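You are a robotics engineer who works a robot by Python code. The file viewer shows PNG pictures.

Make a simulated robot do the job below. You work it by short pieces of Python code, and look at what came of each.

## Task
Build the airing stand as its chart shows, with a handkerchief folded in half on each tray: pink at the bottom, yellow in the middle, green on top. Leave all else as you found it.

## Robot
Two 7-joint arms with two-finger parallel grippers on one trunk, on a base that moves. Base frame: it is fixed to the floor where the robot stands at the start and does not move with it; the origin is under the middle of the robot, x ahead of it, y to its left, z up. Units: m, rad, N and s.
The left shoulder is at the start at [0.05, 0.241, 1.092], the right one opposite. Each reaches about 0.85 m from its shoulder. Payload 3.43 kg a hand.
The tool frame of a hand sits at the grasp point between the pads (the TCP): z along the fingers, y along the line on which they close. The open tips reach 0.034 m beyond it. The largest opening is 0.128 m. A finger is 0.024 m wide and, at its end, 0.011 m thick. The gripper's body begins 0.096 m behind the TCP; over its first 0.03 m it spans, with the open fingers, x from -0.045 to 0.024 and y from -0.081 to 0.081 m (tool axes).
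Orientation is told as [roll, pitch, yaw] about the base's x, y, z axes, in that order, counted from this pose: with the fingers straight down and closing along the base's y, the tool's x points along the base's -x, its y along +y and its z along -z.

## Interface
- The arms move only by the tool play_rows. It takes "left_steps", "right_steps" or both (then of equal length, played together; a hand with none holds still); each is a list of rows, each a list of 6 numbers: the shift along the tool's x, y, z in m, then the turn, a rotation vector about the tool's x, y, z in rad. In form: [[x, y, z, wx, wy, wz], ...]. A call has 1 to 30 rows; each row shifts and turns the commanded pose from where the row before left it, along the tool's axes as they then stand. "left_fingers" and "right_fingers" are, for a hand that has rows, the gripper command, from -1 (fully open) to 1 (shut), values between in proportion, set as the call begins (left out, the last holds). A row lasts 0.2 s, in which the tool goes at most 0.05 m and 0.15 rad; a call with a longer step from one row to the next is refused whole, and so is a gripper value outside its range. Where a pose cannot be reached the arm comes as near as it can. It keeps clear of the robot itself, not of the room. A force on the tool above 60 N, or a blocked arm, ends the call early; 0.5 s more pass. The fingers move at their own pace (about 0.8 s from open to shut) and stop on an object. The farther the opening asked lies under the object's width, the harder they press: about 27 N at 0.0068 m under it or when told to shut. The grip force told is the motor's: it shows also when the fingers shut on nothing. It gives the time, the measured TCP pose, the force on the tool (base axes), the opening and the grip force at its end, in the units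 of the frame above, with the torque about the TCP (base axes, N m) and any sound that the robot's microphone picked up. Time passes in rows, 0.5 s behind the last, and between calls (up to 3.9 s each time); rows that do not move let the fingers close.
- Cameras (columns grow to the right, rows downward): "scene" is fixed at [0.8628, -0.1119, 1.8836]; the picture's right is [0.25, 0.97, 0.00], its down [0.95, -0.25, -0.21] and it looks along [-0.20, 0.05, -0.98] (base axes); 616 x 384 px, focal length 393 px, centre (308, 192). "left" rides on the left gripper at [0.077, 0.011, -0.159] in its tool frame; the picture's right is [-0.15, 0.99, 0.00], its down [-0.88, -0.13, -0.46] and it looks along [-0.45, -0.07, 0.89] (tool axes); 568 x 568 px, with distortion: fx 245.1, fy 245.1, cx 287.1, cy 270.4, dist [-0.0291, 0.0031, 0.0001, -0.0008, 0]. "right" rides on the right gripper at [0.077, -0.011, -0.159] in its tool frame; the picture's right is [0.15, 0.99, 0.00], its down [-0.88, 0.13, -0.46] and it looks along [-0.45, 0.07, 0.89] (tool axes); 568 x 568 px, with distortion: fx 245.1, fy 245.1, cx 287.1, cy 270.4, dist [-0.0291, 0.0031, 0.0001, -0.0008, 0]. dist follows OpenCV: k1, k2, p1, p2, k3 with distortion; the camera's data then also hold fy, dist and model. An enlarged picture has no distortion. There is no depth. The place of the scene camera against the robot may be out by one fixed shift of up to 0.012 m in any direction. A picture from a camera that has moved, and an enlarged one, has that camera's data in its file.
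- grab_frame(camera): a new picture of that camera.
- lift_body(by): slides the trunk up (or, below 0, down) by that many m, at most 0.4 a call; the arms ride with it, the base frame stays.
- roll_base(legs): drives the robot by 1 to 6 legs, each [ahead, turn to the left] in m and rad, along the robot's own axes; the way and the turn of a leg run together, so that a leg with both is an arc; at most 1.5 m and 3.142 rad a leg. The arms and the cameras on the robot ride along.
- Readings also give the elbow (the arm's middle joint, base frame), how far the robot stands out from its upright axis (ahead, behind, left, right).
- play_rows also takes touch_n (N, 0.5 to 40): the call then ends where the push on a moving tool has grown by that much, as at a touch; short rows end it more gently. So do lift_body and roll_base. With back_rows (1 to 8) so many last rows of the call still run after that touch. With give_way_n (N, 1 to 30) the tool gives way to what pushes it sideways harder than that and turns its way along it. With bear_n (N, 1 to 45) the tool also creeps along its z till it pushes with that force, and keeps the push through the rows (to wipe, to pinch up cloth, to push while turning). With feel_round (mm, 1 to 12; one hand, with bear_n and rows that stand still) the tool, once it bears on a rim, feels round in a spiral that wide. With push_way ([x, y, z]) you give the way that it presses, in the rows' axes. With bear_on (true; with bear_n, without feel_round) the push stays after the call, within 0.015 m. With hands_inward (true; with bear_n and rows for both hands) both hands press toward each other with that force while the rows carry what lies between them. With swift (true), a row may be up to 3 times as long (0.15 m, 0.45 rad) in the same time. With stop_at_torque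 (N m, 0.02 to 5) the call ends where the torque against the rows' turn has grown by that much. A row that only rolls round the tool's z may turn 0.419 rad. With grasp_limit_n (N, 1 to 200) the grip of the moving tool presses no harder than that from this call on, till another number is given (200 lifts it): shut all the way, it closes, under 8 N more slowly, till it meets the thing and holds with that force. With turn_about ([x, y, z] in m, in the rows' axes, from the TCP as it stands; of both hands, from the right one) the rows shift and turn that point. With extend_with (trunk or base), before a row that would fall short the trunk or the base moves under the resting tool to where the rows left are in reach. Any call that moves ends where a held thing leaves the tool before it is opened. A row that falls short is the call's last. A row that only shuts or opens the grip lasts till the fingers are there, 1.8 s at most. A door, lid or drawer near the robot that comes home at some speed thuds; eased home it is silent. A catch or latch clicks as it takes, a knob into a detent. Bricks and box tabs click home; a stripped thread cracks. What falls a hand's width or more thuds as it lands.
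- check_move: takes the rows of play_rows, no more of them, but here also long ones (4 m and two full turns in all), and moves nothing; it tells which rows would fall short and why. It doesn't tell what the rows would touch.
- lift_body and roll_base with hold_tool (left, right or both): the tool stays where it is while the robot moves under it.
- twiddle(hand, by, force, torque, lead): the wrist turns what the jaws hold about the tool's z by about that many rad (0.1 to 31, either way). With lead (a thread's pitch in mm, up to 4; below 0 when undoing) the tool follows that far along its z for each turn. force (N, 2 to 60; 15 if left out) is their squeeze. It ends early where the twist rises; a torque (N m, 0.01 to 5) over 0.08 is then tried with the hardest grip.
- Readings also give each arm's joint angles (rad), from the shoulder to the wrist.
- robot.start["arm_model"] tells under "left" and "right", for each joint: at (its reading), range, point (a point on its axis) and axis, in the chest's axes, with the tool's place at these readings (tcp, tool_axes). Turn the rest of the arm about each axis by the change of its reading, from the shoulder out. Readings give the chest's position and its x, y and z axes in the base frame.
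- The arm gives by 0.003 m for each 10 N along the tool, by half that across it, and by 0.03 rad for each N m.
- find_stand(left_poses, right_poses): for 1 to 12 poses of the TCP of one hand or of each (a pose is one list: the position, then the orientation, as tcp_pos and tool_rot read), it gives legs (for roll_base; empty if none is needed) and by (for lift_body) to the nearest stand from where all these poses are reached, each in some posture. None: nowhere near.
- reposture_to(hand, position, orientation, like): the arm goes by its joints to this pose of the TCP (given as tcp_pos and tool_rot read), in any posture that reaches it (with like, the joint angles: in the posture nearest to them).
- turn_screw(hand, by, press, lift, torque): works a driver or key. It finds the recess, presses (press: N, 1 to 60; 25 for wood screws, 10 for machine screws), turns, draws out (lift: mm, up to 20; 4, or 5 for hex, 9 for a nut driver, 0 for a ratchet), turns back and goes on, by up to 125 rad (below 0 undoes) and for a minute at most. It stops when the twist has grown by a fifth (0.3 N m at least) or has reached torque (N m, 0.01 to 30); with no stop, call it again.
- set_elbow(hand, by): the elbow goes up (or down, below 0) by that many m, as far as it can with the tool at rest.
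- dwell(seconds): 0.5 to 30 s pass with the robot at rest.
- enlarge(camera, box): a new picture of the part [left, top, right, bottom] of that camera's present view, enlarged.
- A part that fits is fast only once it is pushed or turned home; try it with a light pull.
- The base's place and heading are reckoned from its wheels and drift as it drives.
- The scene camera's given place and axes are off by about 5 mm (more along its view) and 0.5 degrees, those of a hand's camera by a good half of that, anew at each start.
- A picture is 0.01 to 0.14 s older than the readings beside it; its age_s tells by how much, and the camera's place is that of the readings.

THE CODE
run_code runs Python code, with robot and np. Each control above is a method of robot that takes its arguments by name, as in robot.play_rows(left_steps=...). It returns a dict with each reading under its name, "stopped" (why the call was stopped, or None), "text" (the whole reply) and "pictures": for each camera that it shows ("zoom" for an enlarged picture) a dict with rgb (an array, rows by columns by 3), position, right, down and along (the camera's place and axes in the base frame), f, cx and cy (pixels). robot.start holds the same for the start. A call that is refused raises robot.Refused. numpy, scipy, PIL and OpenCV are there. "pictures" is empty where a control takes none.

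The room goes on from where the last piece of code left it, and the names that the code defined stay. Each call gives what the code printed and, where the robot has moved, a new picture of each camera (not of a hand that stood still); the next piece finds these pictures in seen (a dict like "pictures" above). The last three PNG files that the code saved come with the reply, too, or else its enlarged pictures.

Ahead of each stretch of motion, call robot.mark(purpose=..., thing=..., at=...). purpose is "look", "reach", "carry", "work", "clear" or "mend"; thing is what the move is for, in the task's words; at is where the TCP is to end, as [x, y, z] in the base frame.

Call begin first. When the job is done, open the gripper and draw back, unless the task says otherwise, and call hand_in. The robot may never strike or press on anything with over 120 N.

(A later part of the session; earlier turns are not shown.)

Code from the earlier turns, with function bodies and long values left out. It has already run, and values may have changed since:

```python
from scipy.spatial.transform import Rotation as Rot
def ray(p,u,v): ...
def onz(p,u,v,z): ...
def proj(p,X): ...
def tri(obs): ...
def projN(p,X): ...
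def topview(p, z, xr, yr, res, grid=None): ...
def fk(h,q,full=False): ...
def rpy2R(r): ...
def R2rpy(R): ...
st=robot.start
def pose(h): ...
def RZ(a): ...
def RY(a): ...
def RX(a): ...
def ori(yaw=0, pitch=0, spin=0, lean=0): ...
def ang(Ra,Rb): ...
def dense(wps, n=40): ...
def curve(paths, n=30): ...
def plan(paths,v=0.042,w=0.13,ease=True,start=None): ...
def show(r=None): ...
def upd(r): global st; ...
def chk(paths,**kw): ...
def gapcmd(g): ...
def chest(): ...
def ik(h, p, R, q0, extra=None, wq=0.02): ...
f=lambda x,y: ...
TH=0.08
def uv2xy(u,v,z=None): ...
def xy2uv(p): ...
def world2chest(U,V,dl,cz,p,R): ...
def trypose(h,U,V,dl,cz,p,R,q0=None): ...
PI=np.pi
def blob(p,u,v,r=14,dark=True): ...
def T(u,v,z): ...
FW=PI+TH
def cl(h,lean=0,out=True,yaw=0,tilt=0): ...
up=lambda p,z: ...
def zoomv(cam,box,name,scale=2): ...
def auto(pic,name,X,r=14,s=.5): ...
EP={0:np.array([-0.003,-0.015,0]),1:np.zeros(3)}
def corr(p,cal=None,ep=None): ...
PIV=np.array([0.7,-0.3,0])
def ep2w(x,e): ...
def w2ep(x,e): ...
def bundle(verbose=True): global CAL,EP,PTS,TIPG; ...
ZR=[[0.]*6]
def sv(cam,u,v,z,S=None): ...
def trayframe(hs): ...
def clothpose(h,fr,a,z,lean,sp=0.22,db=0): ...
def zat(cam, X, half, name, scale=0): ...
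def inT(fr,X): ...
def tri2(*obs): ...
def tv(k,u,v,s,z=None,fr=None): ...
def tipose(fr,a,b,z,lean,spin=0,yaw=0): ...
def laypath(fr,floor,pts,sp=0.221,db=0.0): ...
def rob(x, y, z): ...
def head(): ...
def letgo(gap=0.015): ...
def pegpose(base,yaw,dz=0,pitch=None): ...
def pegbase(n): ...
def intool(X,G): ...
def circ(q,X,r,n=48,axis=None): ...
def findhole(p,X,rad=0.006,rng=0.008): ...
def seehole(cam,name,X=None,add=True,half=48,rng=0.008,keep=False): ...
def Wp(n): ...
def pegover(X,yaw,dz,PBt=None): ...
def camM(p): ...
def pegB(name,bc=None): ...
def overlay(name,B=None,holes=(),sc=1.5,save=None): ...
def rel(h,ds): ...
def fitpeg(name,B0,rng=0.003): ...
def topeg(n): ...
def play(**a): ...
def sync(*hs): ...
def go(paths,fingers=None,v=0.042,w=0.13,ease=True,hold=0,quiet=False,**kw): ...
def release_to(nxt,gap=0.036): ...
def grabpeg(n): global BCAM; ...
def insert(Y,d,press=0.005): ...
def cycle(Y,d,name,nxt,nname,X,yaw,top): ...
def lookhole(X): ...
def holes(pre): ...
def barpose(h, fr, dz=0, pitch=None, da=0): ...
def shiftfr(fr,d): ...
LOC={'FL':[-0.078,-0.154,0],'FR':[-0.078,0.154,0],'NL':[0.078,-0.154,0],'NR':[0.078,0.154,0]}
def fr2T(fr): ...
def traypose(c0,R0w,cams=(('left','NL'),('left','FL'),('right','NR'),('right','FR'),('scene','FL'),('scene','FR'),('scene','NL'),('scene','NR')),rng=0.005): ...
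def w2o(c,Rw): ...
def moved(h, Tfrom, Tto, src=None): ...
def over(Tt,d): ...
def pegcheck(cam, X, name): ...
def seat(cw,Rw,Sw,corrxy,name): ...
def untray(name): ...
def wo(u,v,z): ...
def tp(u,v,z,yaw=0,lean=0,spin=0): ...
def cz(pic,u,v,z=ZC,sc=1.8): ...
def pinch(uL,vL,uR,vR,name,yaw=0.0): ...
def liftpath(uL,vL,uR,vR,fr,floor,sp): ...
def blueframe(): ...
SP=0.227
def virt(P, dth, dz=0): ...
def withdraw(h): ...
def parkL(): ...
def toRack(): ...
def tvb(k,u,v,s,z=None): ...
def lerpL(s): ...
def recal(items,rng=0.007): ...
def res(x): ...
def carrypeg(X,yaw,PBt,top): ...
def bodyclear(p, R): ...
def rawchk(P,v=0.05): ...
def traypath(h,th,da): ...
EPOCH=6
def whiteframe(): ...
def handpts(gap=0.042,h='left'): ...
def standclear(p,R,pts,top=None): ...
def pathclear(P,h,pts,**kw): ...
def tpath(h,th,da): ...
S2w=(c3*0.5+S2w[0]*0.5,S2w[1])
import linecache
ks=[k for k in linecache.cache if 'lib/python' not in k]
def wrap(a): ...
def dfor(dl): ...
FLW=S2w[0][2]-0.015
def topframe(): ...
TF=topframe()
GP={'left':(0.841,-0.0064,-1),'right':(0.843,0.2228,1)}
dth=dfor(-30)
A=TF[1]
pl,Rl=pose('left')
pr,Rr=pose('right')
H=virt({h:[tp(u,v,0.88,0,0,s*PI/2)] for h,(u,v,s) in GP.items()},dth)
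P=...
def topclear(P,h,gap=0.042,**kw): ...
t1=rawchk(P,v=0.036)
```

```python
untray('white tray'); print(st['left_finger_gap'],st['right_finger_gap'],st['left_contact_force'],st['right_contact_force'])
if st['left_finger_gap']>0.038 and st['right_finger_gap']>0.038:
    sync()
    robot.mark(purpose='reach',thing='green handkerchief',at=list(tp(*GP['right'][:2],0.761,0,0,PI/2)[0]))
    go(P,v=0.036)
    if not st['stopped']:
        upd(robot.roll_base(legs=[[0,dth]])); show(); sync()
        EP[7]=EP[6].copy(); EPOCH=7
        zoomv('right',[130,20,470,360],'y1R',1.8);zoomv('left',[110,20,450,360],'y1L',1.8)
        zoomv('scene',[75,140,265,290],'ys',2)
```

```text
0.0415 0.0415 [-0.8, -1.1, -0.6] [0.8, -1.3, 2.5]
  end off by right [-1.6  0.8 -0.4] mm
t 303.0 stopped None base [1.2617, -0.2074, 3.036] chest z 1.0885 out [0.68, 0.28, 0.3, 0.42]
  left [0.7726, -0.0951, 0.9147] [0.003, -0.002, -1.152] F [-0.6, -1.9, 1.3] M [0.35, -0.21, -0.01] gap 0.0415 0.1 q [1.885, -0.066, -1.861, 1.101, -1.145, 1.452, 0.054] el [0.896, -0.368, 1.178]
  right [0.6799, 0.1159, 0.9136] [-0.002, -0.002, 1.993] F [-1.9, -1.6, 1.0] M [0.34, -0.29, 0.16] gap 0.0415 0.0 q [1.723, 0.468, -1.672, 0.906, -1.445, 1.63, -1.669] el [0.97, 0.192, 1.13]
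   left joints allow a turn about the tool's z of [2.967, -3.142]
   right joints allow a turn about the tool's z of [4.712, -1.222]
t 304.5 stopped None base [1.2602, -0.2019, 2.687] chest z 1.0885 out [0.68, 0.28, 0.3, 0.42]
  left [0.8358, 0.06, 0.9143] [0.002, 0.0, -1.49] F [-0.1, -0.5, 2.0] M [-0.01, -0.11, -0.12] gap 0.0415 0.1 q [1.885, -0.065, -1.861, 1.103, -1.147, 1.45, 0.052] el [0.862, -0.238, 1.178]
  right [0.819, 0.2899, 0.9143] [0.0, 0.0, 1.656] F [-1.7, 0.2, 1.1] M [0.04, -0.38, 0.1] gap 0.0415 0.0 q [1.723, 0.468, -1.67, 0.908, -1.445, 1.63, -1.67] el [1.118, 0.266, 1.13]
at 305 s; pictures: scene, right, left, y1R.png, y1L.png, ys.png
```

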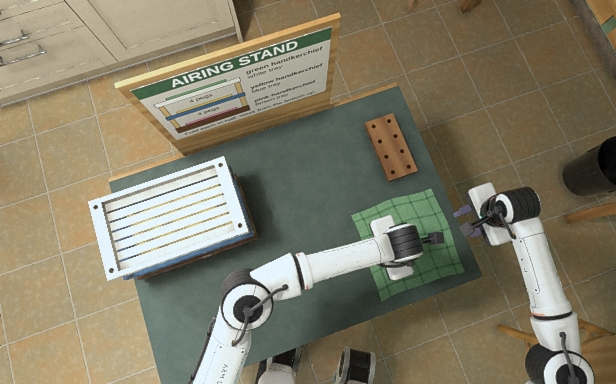

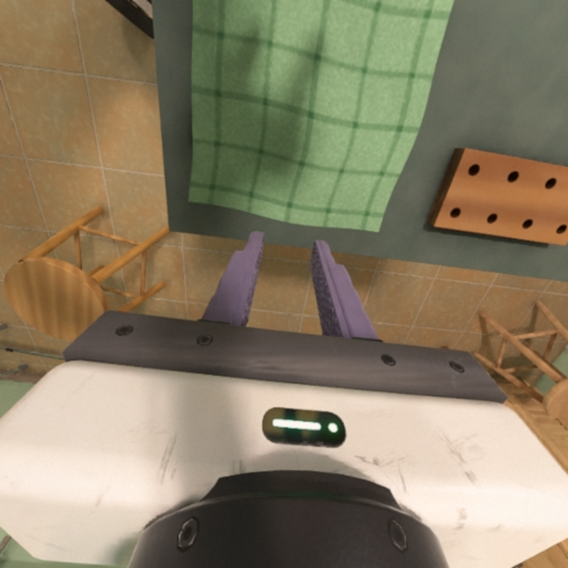

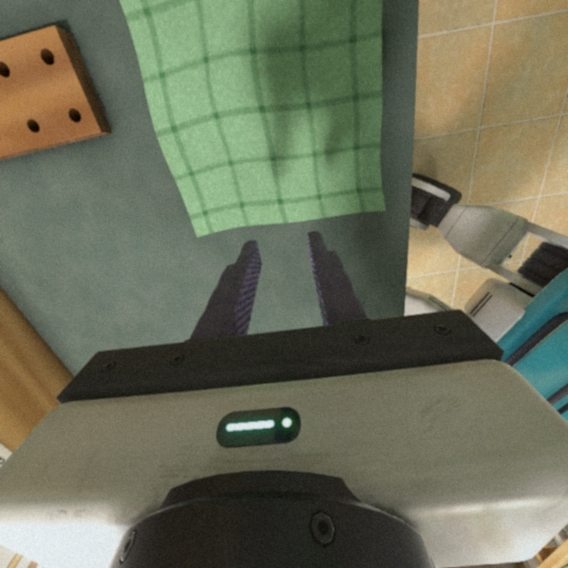

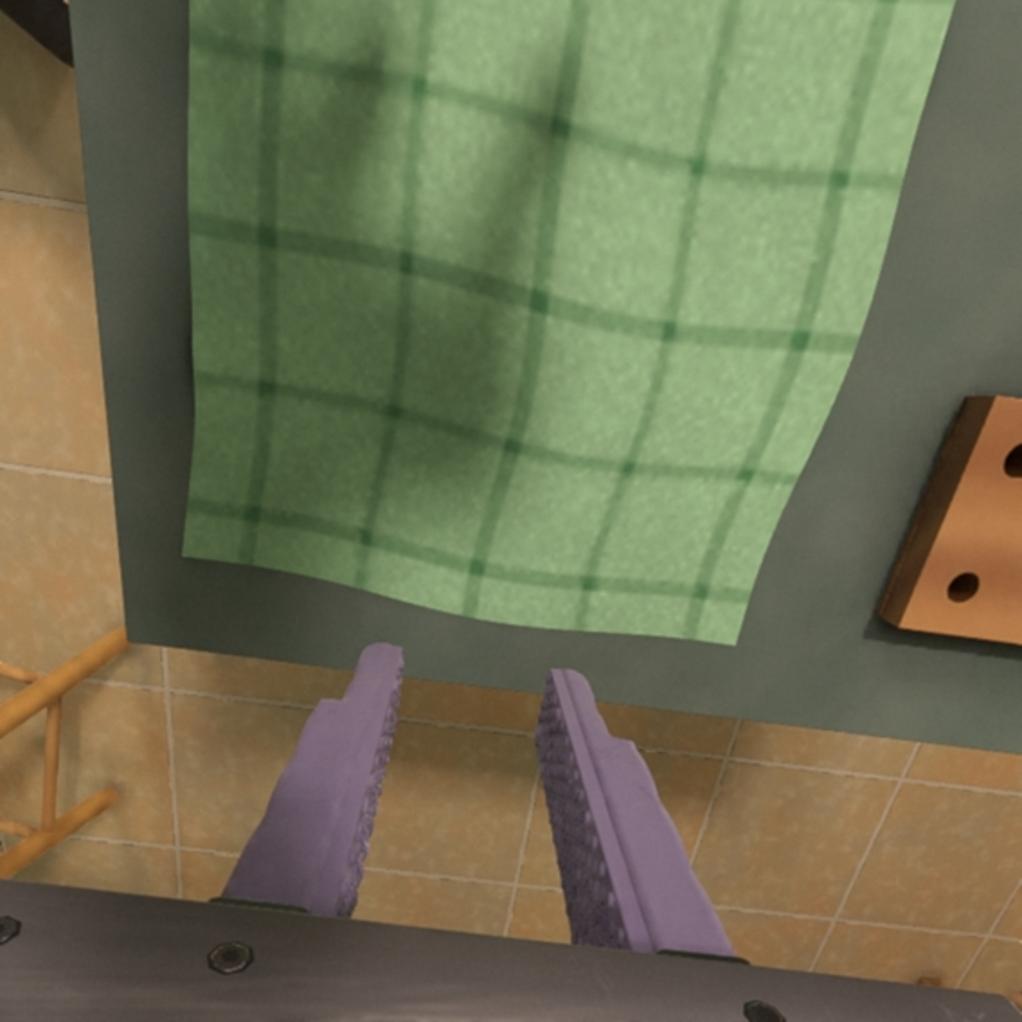

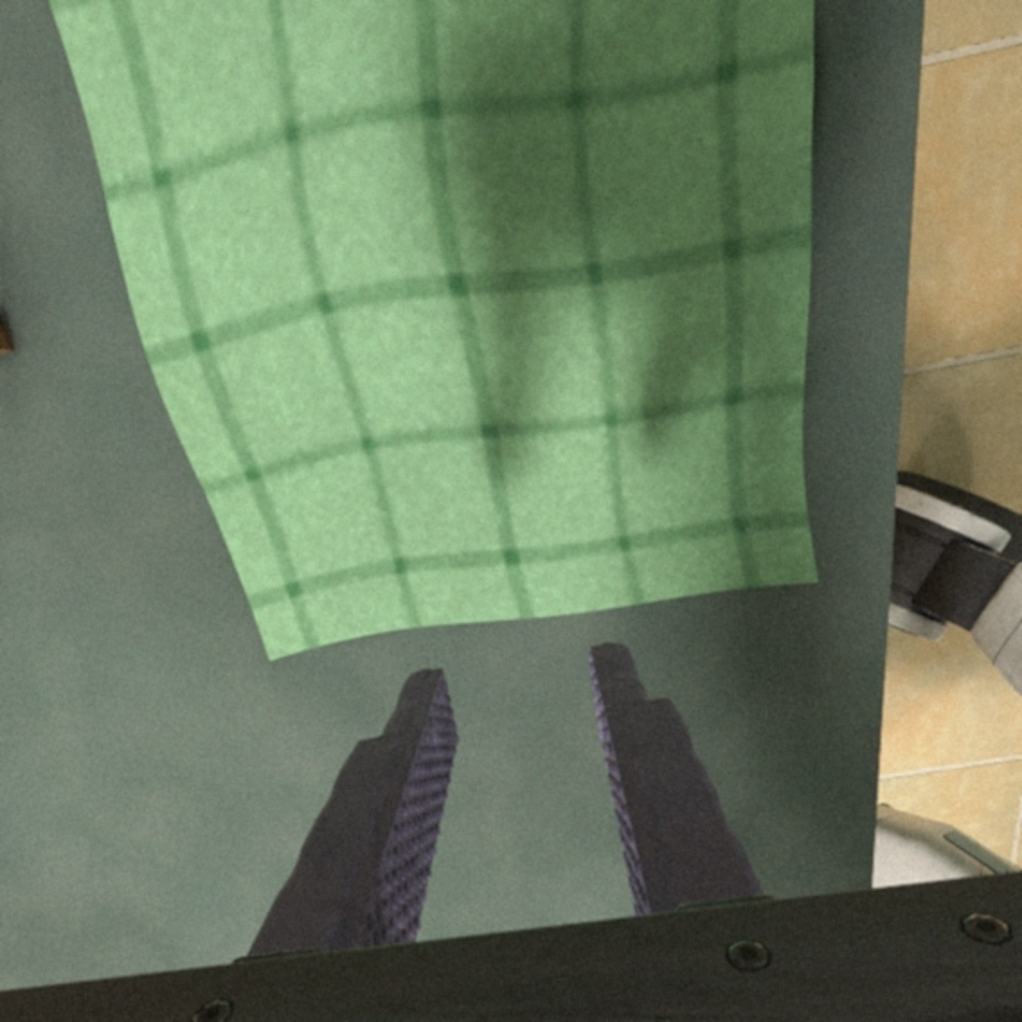

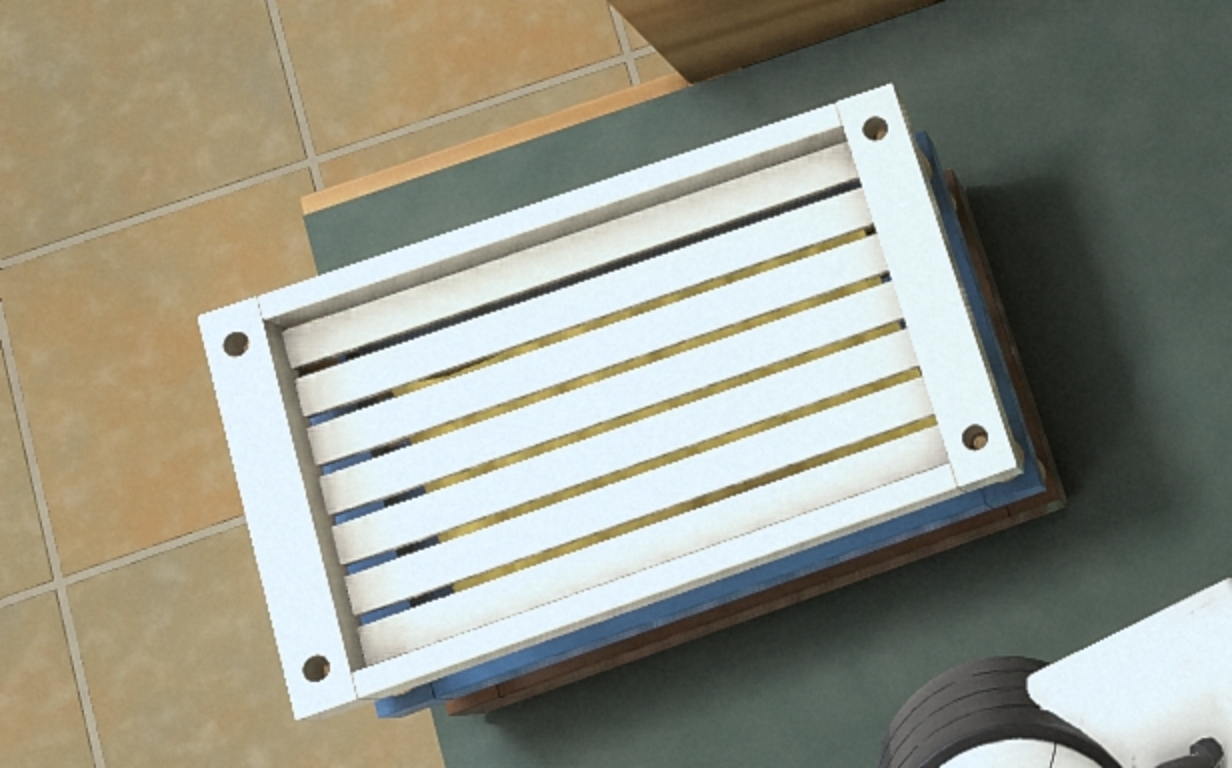

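```python
gR=[cz('y1R',*uv) for uv in [(183,556),(737,645),(468,617)]]; gL=[cz('y1L',*uv) for uv in [(270,660),(818,582),(526,618)]]
print(np.round(gR,4)); print(np.round(gL,4))
print((gR[0]+gR[1])/2,(gL[0]+gL[1])/2)
```

```text
[[0.968  0.2263 0.7615]
 [0.715  0.2282 0.7615]
 [0.8405 0.2342 0.7615]]
[[ 0.7162 -0.0208  0.7615]
 [ 0.9687 -0.0228  0.7615]
 [ 0.8378 -0.0192  0.7615]]
[0.8415 0.2272 0.7615] [ 0.8425 -0.0218  0.7615]
at 305 s; pictures: none, as the robot has not moved
```

```python
robot.mark(purpose='reach',thing='green handkerchief',at=list(tp(0.842,0.2232,0.761,0,0,PI/2)[0]))
go({'left':[tp(0.8425,-0.007,0.786,0,0,-PI/2)],'right':[tp(0.842,0.2232,0.7635,0,0,PI/2)]},{'left':gapcmd(0.046),'right':gapcmd(0.046)},v=0.028,quiet=True)
robot.mark(purpose='work',thing='pinch the green handkerchief on its middle line',at=list(pose('right')[0]))
play(right_steps=ZR*3,bear_n=6.5); print(st['right_tcp_pos'],st['right_contact_force'],st['right_finger_gap'])
zoomv('right',[140,80,440,380],'cR0',1.5)
play(right_steps=ZR*5,right_fingers=1,bear_n=6.5); show()
zoomv('right',[140,80,440,380],'cR',1.8);
```

```text
[0.8204, 0.2901, 0.7953] [0.7, -1.4, 5.2] 0.0456
t 309.5 stopped None base [1.2602, -0.2018, 2.687] chest z 1.0885 out [0.68, 0.28, 0.3, 0.43]
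  left [0.84, 0.0603, 0.8199] [0.002, 0.0, -1.49] F [0.1, -1.2, 2.1] M [0.15, -0.16, 0.12] gap 0.0456 0.1 q [1.733, -0.079, -1.948, 1.133, -1.246, 1.297, 0.093] el [0.855, -0.23, 1.131]
  right [0.82, 0.2901, 0.7952] [0.002, -0.002, 1.655] F [0.4, -1.4, 6.6] M [0.26, -0.02, 0.25] gap 0.0022 14.7 q [1.525, 0.473, -1.703, 0.918, -1.511, 1.424, -1.66] el [1.117, 0.268, 1.073]
   left_mean force [0.07, -1.09, 2.19]
   right_mean force [0.38, -1.35, 6.61]
   right joints allow a turn about the tool's z of [4.712, -1.222]
at 310 s; pictures: scene, right, left, cR0.png, cR.png
```

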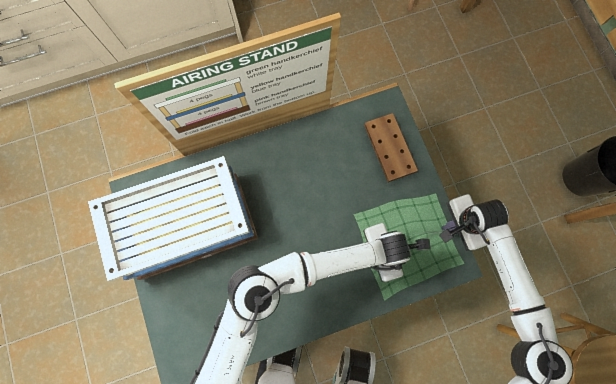

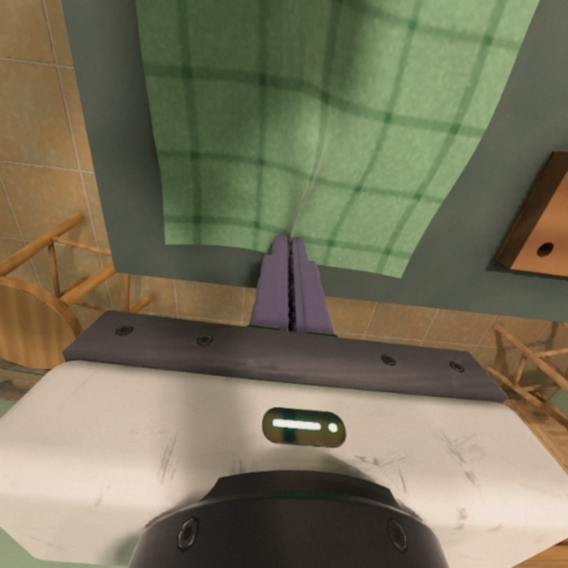

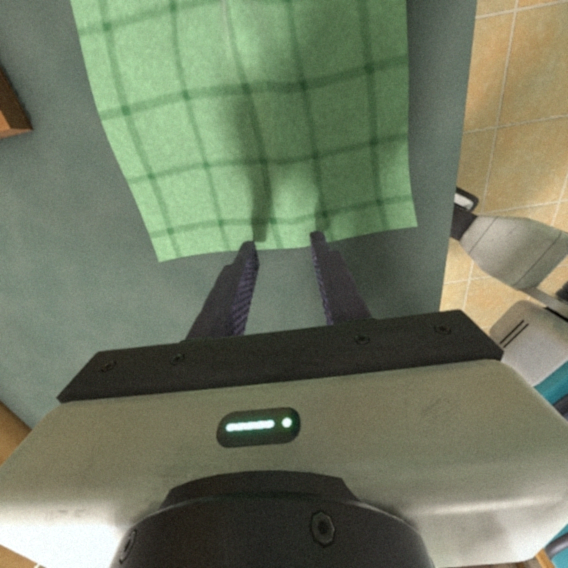

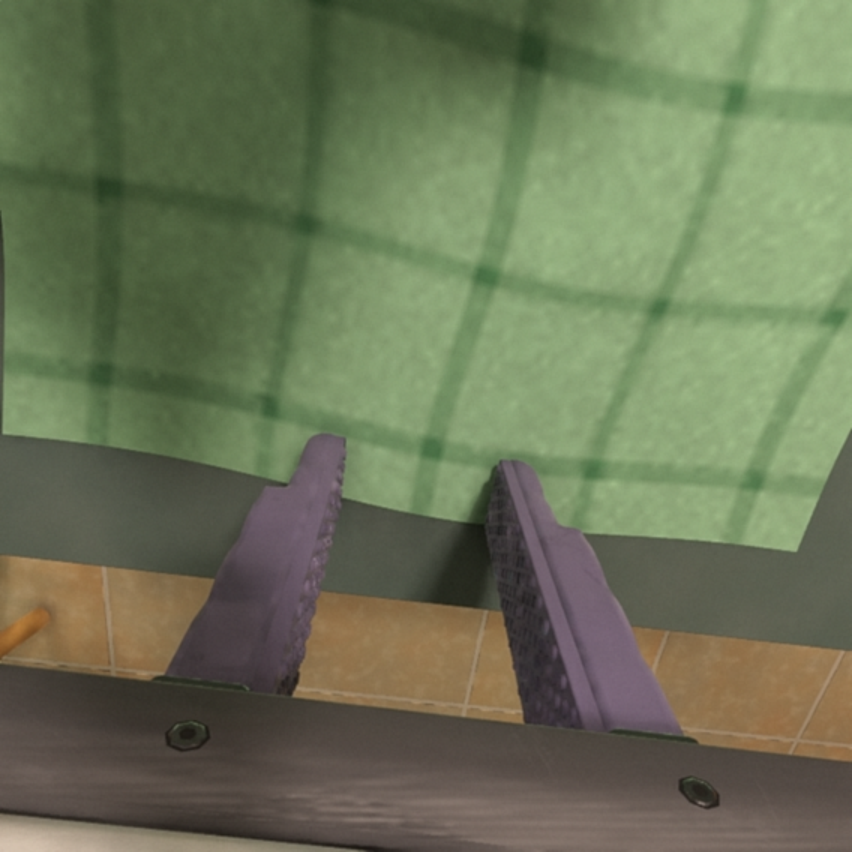

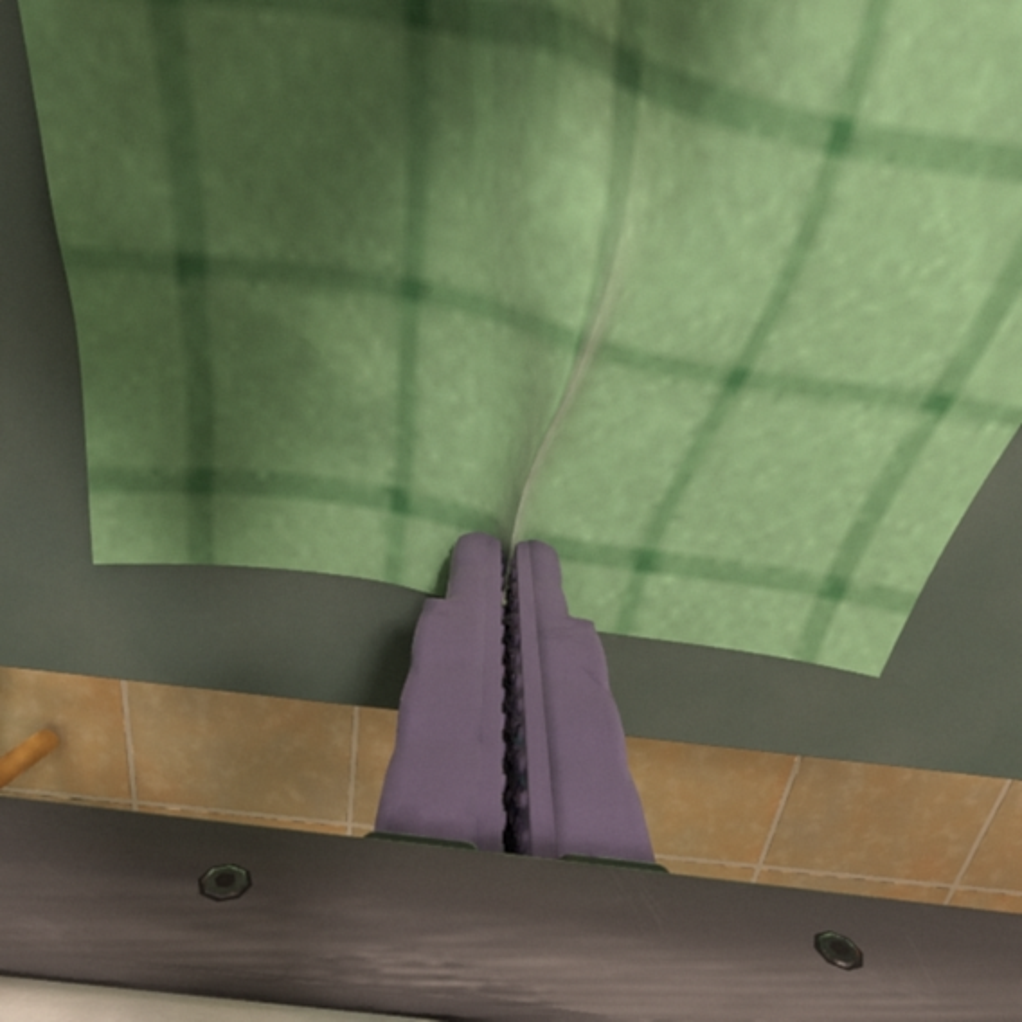

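```python
print(cz('cR',93,563),cz('cR',879,677), xy2uv(ep2w(pose('right')[0],EP[EPOCH])))
sync('right')
robot.mark(purpose='work',thing='raise a ridge along the middle of the green handkerchief',at=list(tp(0.842,0.2232,0.779,0,0,PI/2)[0]))
go({'right':[tp(0.842,0.2232,0.780,0,0,PI/2)]},v=0.012,hold=1)
zoomv('left',[140,80,440,380],'cL',1.8);zoomv('right',[140,0,440,300],'cR',1.8);
```

```text
[0.9468 0.235  0.7615] [0.7343 0.2368 0.7615] [0.8418 0.2237 0.7952]
  end off by right [ 0.5 -0.6 -2.2] mm
t 310.5 stopped None base [1.2602, -0.2018, 2.687] chest z 1.0884 out [0.68, 0.28, 0.3, 0.43]
  left [0.8397, 0.0605, 0.8198] [0.002, 0.0, -1.49] F [-0.1, -1.2, 2.0] M [0.14, -0.19, 0.07] gap 0.0456 0.0 q [1.733, -0.079, -1.948, 1.133, -1.246, 1.297, 0.093] el [0.855, -0.23, 1.131]
  right [0.8208, 0.289, 0.8118] [0.0, -0.002, 1.656] F [-0.2, -1.1, -0.5] M [0.37, 0.05, 0.28] gap 0.0022 15.0 q [1.555, 0.482, -1.696, 0.941, -1.506, 1.454, -1.649] el [1.119, 0.271, 1.081]
   right joints allow a turn about the tool's z of [4.712, -1.222]
at 311 s; pictures: scene, right, cL.png, cR.png
```

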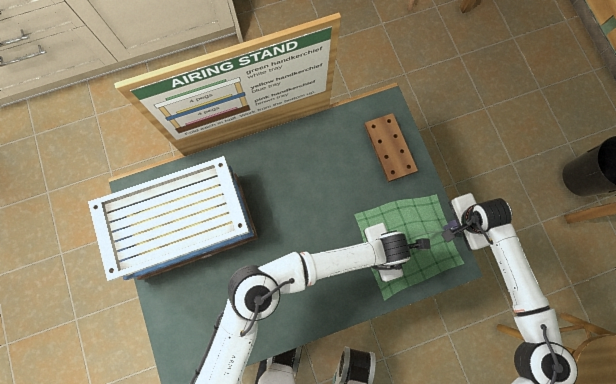

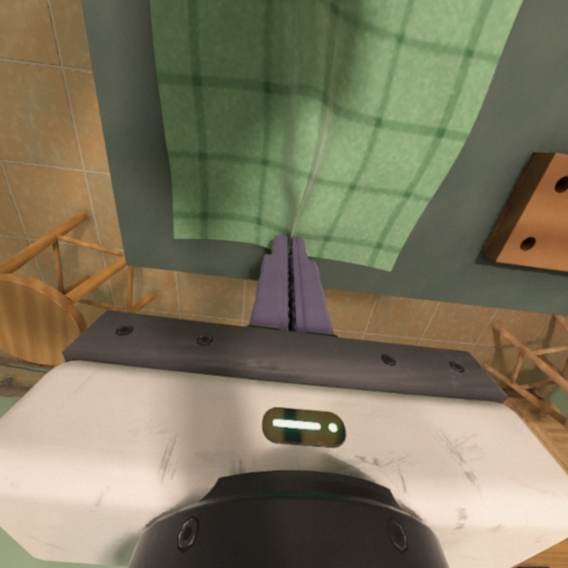

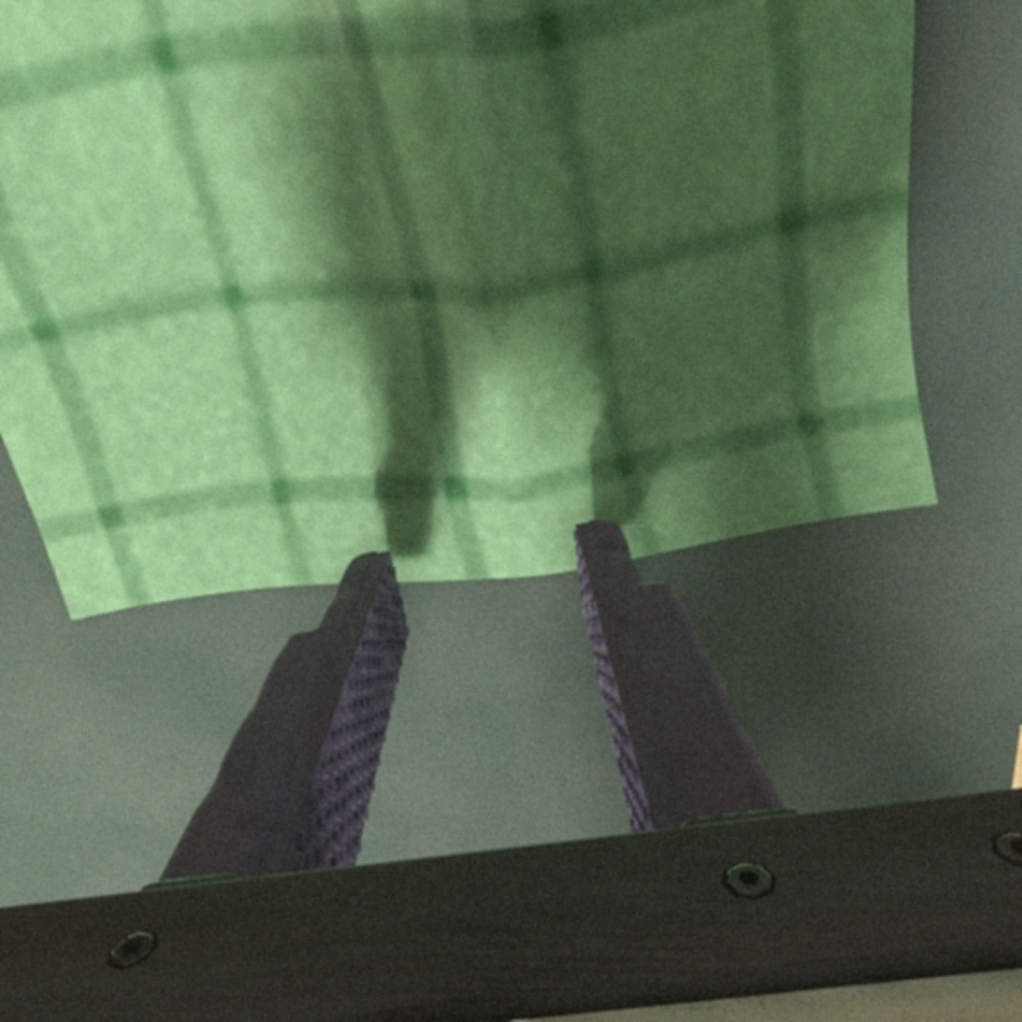

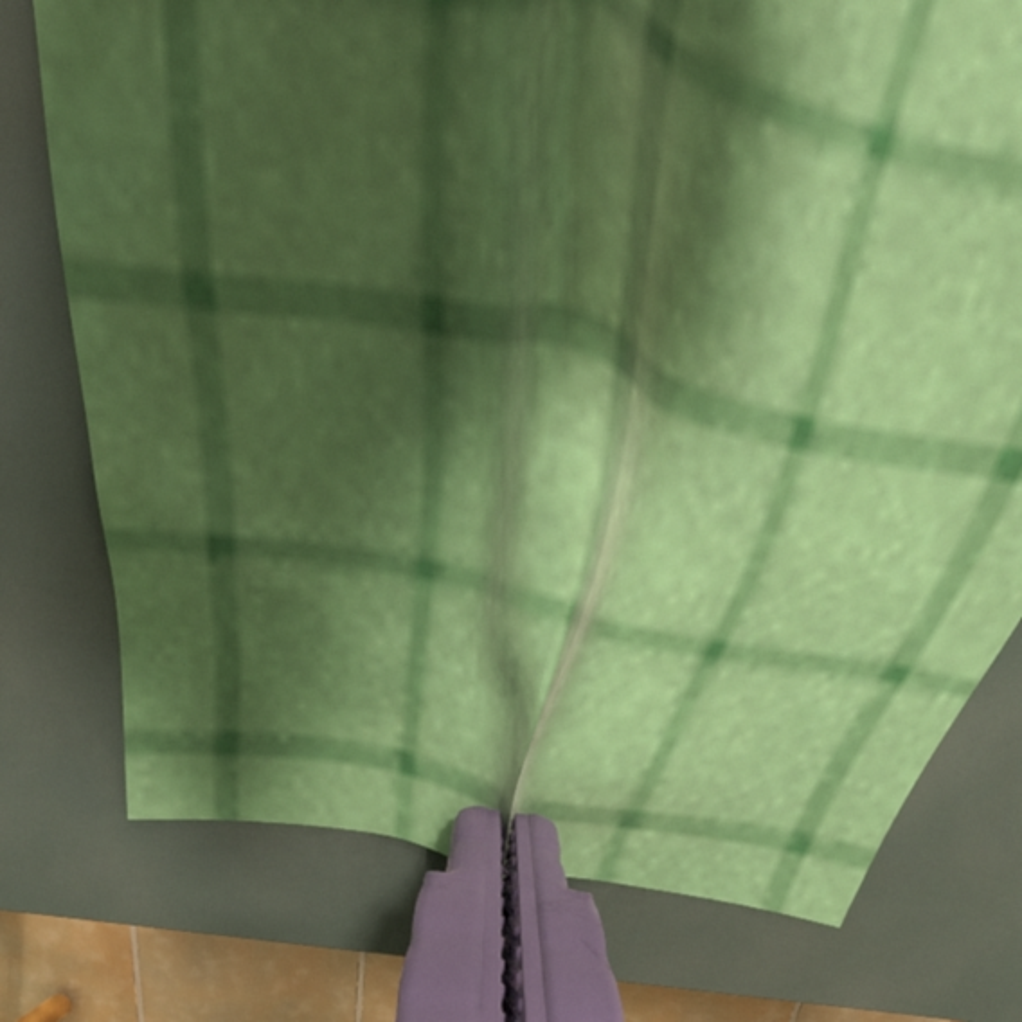

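```python
a,b=cz('cL',71,620),cz('cL',937,503); e=cz('cL',485,579); print(a,b,(a+b)/2,e)
um=(a[0]+b[0])/2; VL=e[1]+0.011
robot.mark(purpose='reach',thing='green handkerchief',at=list(tp(um,VL,0.761,0,0,-PI/2)[0]))
go({'left':[tp(um,VL,0.7635,0,0,-PI/2)]},v=0.012,quiet=True)
robot.mark(purpose='work',thing='pinch the green handkerchief on its middle line',at=list(pose('left')[0]))
play(left_steps=ZR*3,bear_n=6.5); print(st['left_tcp_pos'],st['left_contact_force'])
zoomv('left',[140,80,440,380],'cL0',1.5)
play(left_steps=ZR*5,left_fingers=1,bear_n=6.5); show()
zoomv('left',[140,80,440,380],'cL',1.8);
```

```text
[ 0.7153 -0.0112  0.7615] [ 0.9683 -0.0139  0.7615] [ 0.8418 -0.0126  0.7615] [ 0.8399 -0.0171  0.7615]
[0.8391, 0.0612, 0.7952] [0.7, -3.1, 7.5]
t 318.5 stopped None base [1.2602, -0.2018, 2.687] chest z 1.0885 out [0.68, 0.28, 0.3, 0.43]
  left [0.8392, 0.0617, 0.7953] [-0.002, 0.005, -1.494] F [0.7, -1.5, 5.9] M [0.24, -0.07, 0.08] gap 0.0024 7.5 q [1.688, -0.087, -1.969, 1.117, -1.278, 1.257, 0.091] el [0.855, -0.227, 1.117]
  right [0.821, 0.2891, 0.8121] [0.002, -0.002, 1.654] F [-0.4, -1.0, -0.2] M [0.33, -0.01, 0.3] gap 0.0022 14.8 q [1.553, 0.482, -1.696, 0.941, -1.506, 1.454, -1.649] el [1.119, 0.271, 1.081]
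   left_mean force [0.82, -1.67, 6.48]
   right_mean force [-0.41, -1.03, -0.12]
   left joints allow a turn about the tool's z of [2.967, -2.967]
at 319 s; pictures: scene, left, cL0.png, cL.png
```

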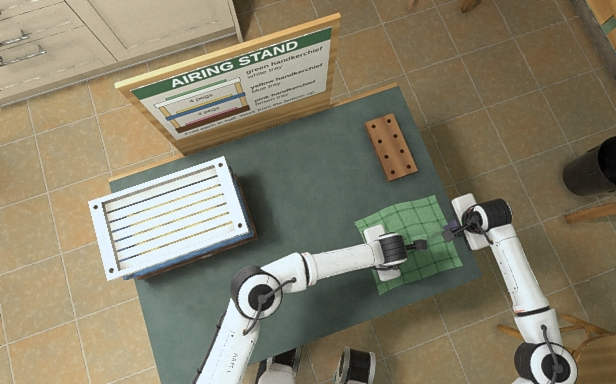

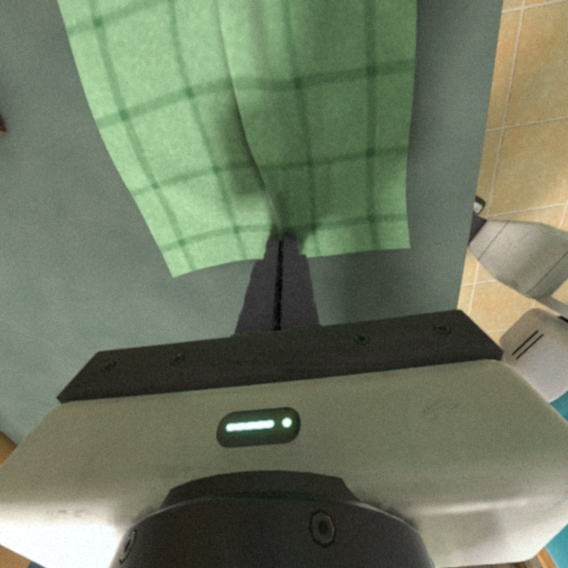

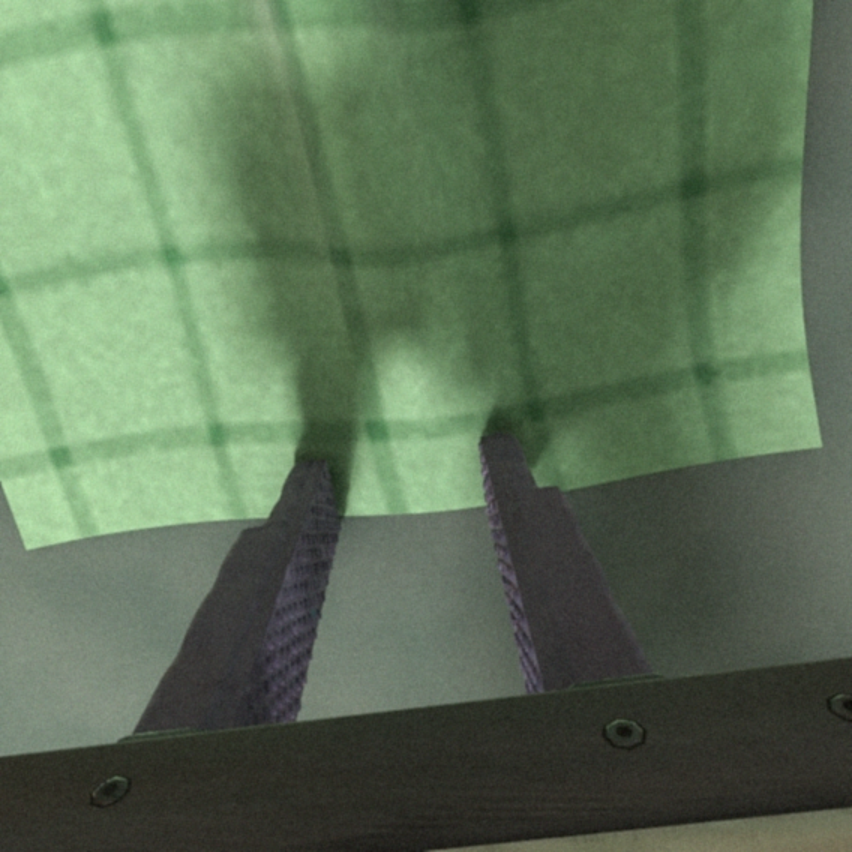

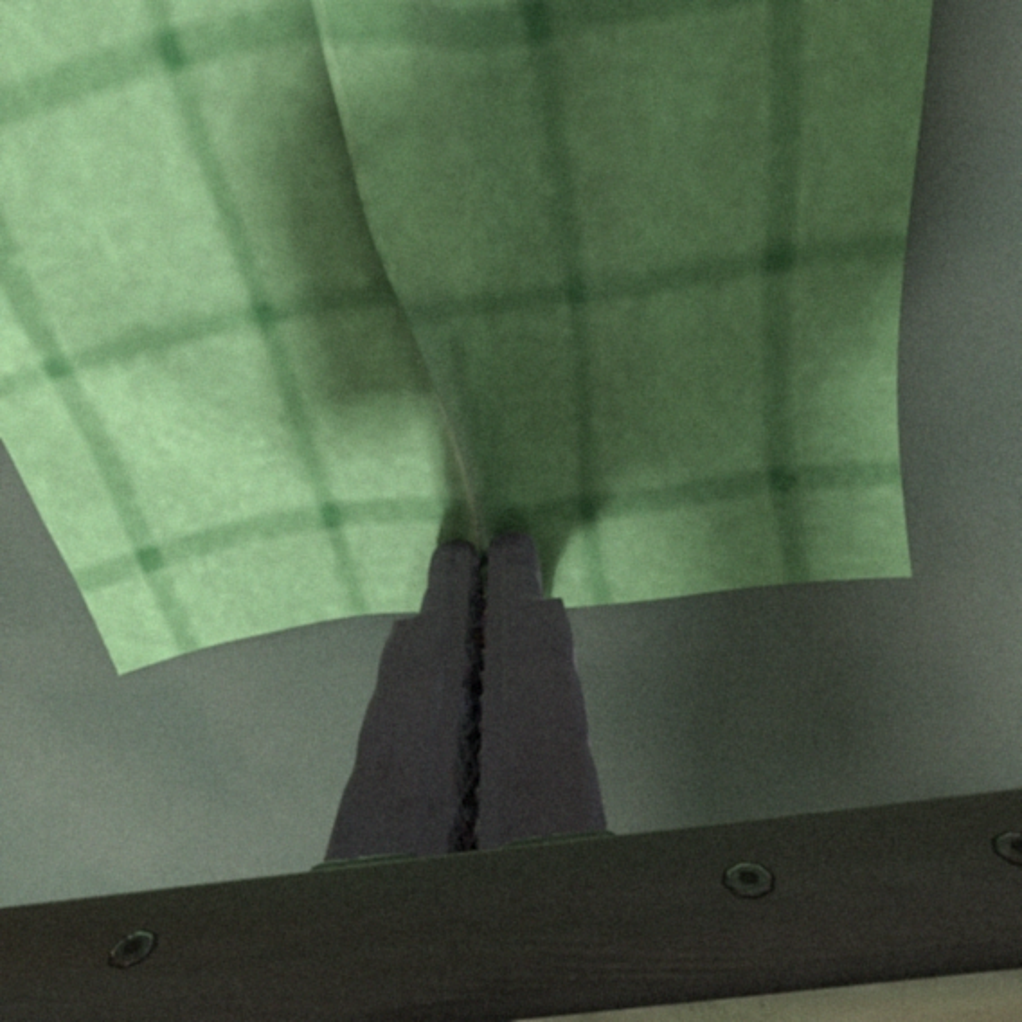

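```python
tl=xy2uv(ep2w(pose('left')[0],EP[EPOCH])); tr=xy2uv(ep2w(pose('right')[0],EP[EPOCH]))
print(cz('cL',119,674),cz('cL',911,576),tl,tr)
SP=0.228; sync()
def pairpose(mid,yaw,z,lean,sp=None):
    Bv=np.array([np.sin(yaw),-np.cos(yaw),0]); o={}
    for h,s in [('left',-1),('right',1)]:
        R=ori(yaw,lean,spin=s*PI/2); tip=up(mid+Bv*s*(sp or SP)/2,z); o[h]=(tip-R[:,2]*0.034,R)
    return o
m0=(pose('left')[0]+pose('right')[0])/2; y0=FW-EP[EPOCH][2]; y1=y0+wrap(head()-0.05-y0); m1=rob(0.48,0.0,0)
W=[pairpose(m0,y0,0.82,0),pairpose(m0+RZ(TH)@np.array([-0.002,0,0]),y0,0.90,0.12),pairpose(m0*0.55+m1*0.45,y0*0.55+y1*0.45,0.98,0.3),pairpose(m1,y1,1.03,0.45)]
P={h:[w[h] for w in W] for h in ['left','right']}
print([xy2uv(w[h][0]).round(3) for w in W for h in ['left','right']])
t1=rawchk(P,v=0.03); print(t1)
if 'every row' in t1:
    robot.mark(purpose='work',thing='lift the green handkerchief by its middle line so that it folds in half',at=list(P['right'][-1][0]))
    go(P,v=0.028)
```

```text
[ 0.737  -0.0181  0.7615] [ 0.9505 -0.0221  0.7615] [ 0.8424 -0.0055  0.7953] [0.8427 0.2226 0.8121]
[array([ 0.842, -0.005,  0.854]), array([0.841, 0.223, 0.854]), array([ 0.844, -0.005,  0.934]), array([0.843, 0.223, 0.934]), array([ 0.815, -0.079,  1.012]), array([0.874, 0.141, 1.012]), array([ 0.776, -0.161,  1.061]), array([0.902, 0.03 , 1.061])]
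every row is in reach
  end off by left [ 0.2  1.1 -2.5] mm
  end off by right [-2.9  0.5  0.6] mm
t 322.0 stopped None base [1.2602, -0.2018, 2.687] chest z 1.089 out [0.5, 0.28, 0.45, 0.46]
  left [0.787, -0.0969, 1.0581] [-0.443, -0.003, -2.07] F [2.1, -0.5, -0.5] M [0.05, 0.24, -0.13] gap 0.0024 7.1 q [2.25, 0.571, -1.766, 1.881, -1.396, 1.431, -0.339] el [0.852, -0.444, 1.256]
  right [0.8941, 0.1021, 1.0612] [0.443, -0.003, 1.063] F [0.8, -1.3, 2.0] M [0.26, -0.07, -0.01] gap 0.0022 15.0 q [2.066, 0.588, -1.524, 1.908, -1.511, 1.655, -0.197] el [1.175, 0.276, 1.218]
   left joints allow a turn about the tool's z of [2.618, -3.665]
   right joints allow a turn about the tool's z of [3.142, -2.793]
at 322 s; pictures: scene, right, left
```

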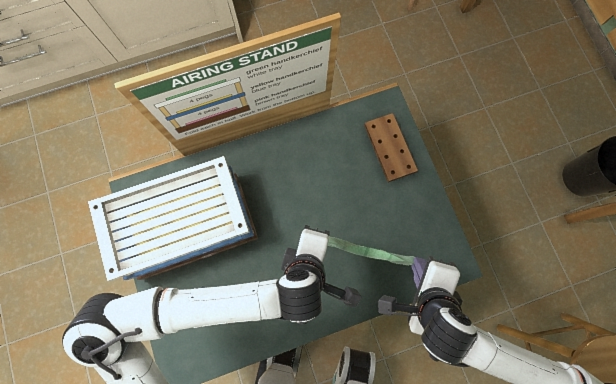

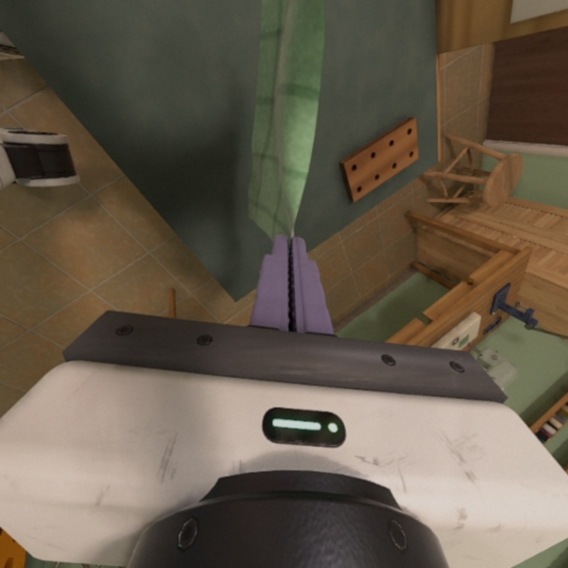

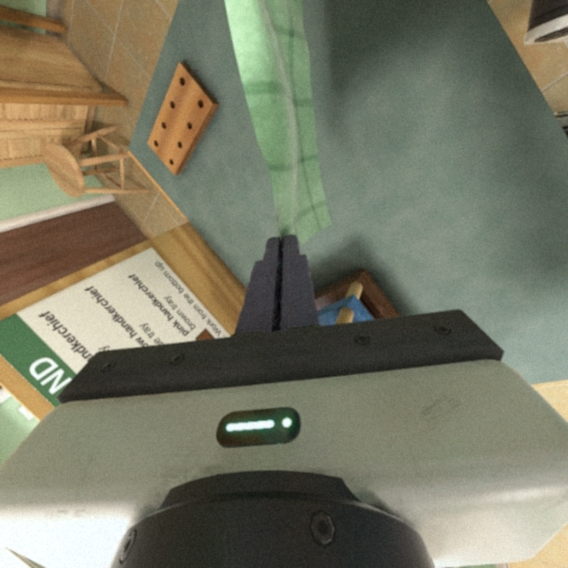

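```python
TF=topframe()
robot.mark(purpose='carry',thing='folded green handkerchief to the white tray',at=list(clothpose('right',TF,0.044,FLW+0.014,0.66,SP)[0]))
upd(robot.lift_body(by=0.08)); show()
if not st['stopped'] and min(pose('left')[0][2],pose('right')[0][2])>1.125:
    upd(robot.roll_base(legs=[[0,dfor(7.5)]])); show(); sync()
    EP[8]=EP[7].copy(); EPOCH=8
    HT={n:S2w[0]+S2w[1]@np.array(LOC[n]) for n in LOC}
    recal([(c,HT[n]) for c in ['left','right'] for n in LOC],rng=0.008)
    zoomv('right',[170,0,430,260],'cR',1.8); zoomv('left',[150,0,410,260],'cL',1.8)
```

```text
t 323.6 stopped None base [1.2602, -0.2018, 2.687] chest z 1.1687 out [0.5, 0.28, 0.45, 0.46]
  left [0.7864, -0.0971, 1.1369] [-0.442, -0.003, -2.068] F [0.9, -1.3, -0.7] M [0.25, -0.01, -0.34] gap 0.0024 7.8 q [2.258, 0.569, -1.778, 1.88, -1.391, 1.422, -0.339] el [0.854, -0.444, 1.338]
  right [0.8942, 0.1028, 1.1404] [0.442, -0.002, 1.065] F [0.8, 0.5, 2.2] M [-0.13, -0.04, 0.21] gap 0.0022 15.7 q [2.08, 0.592, -1.541, 1.908, -1.501, 1.641, -0.201] el [1.177, 0.276, 1.3]
t 326.1 stopped None base [1.2624, -0.2039, -2.926] chest z 1.1687 out [0.5, 0.28, 0.45, 0.46]
  left [0.8211, -0.413, 1.1379] [-0.443, -0.005, -1.401] F [0.8, -1.1, 0.0] M [0.31, -0.09, -0.21] gap 0.0024 7.4 q [2.258, 0.567, -1.777, 1.878, -1.389, 1.426, -0.339] el [1.088, -0.644, 1.338]
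  right [0.7823, -0.1894, 1.1408] [0.445, 0.005, 1.728] F [0.5, -0.1, 2.1] M [0.12, -0.07, 0.11] gap 0.0022 14.6 q [2.079, 0.597, -1.539, 1.913, -1.503, 1.637, -0.197] el [0.898, 0.123, 1.299]
  left [ 0.527 -0.617  0.963] [ 2.  -1.5] 0.48 5.83 True
  left [ 0.521 -0.309  0.964] [ 3.  -2.4] 0.51 5.93 True
  left [ 0.683 -0.614  0.963] [-2.3 -0.5] 0.31 5.61 True
  left [ 0.677 -0.306  0.963] [-3.8 -1.9] 0.05 6.2 False
  right [ 0.521 -0.309  0.964] [ 2.2 -1.9] 0.51 5.95 True
  right [ 0.677 -0.306  0.963] [-3.5  0.1] 0.08 5.9 False
  epoch change [-0.0015  0.0027  0.0055] rms 1.96
at 326 s; pictures: scene, right, left, cR.png, cL.png
```

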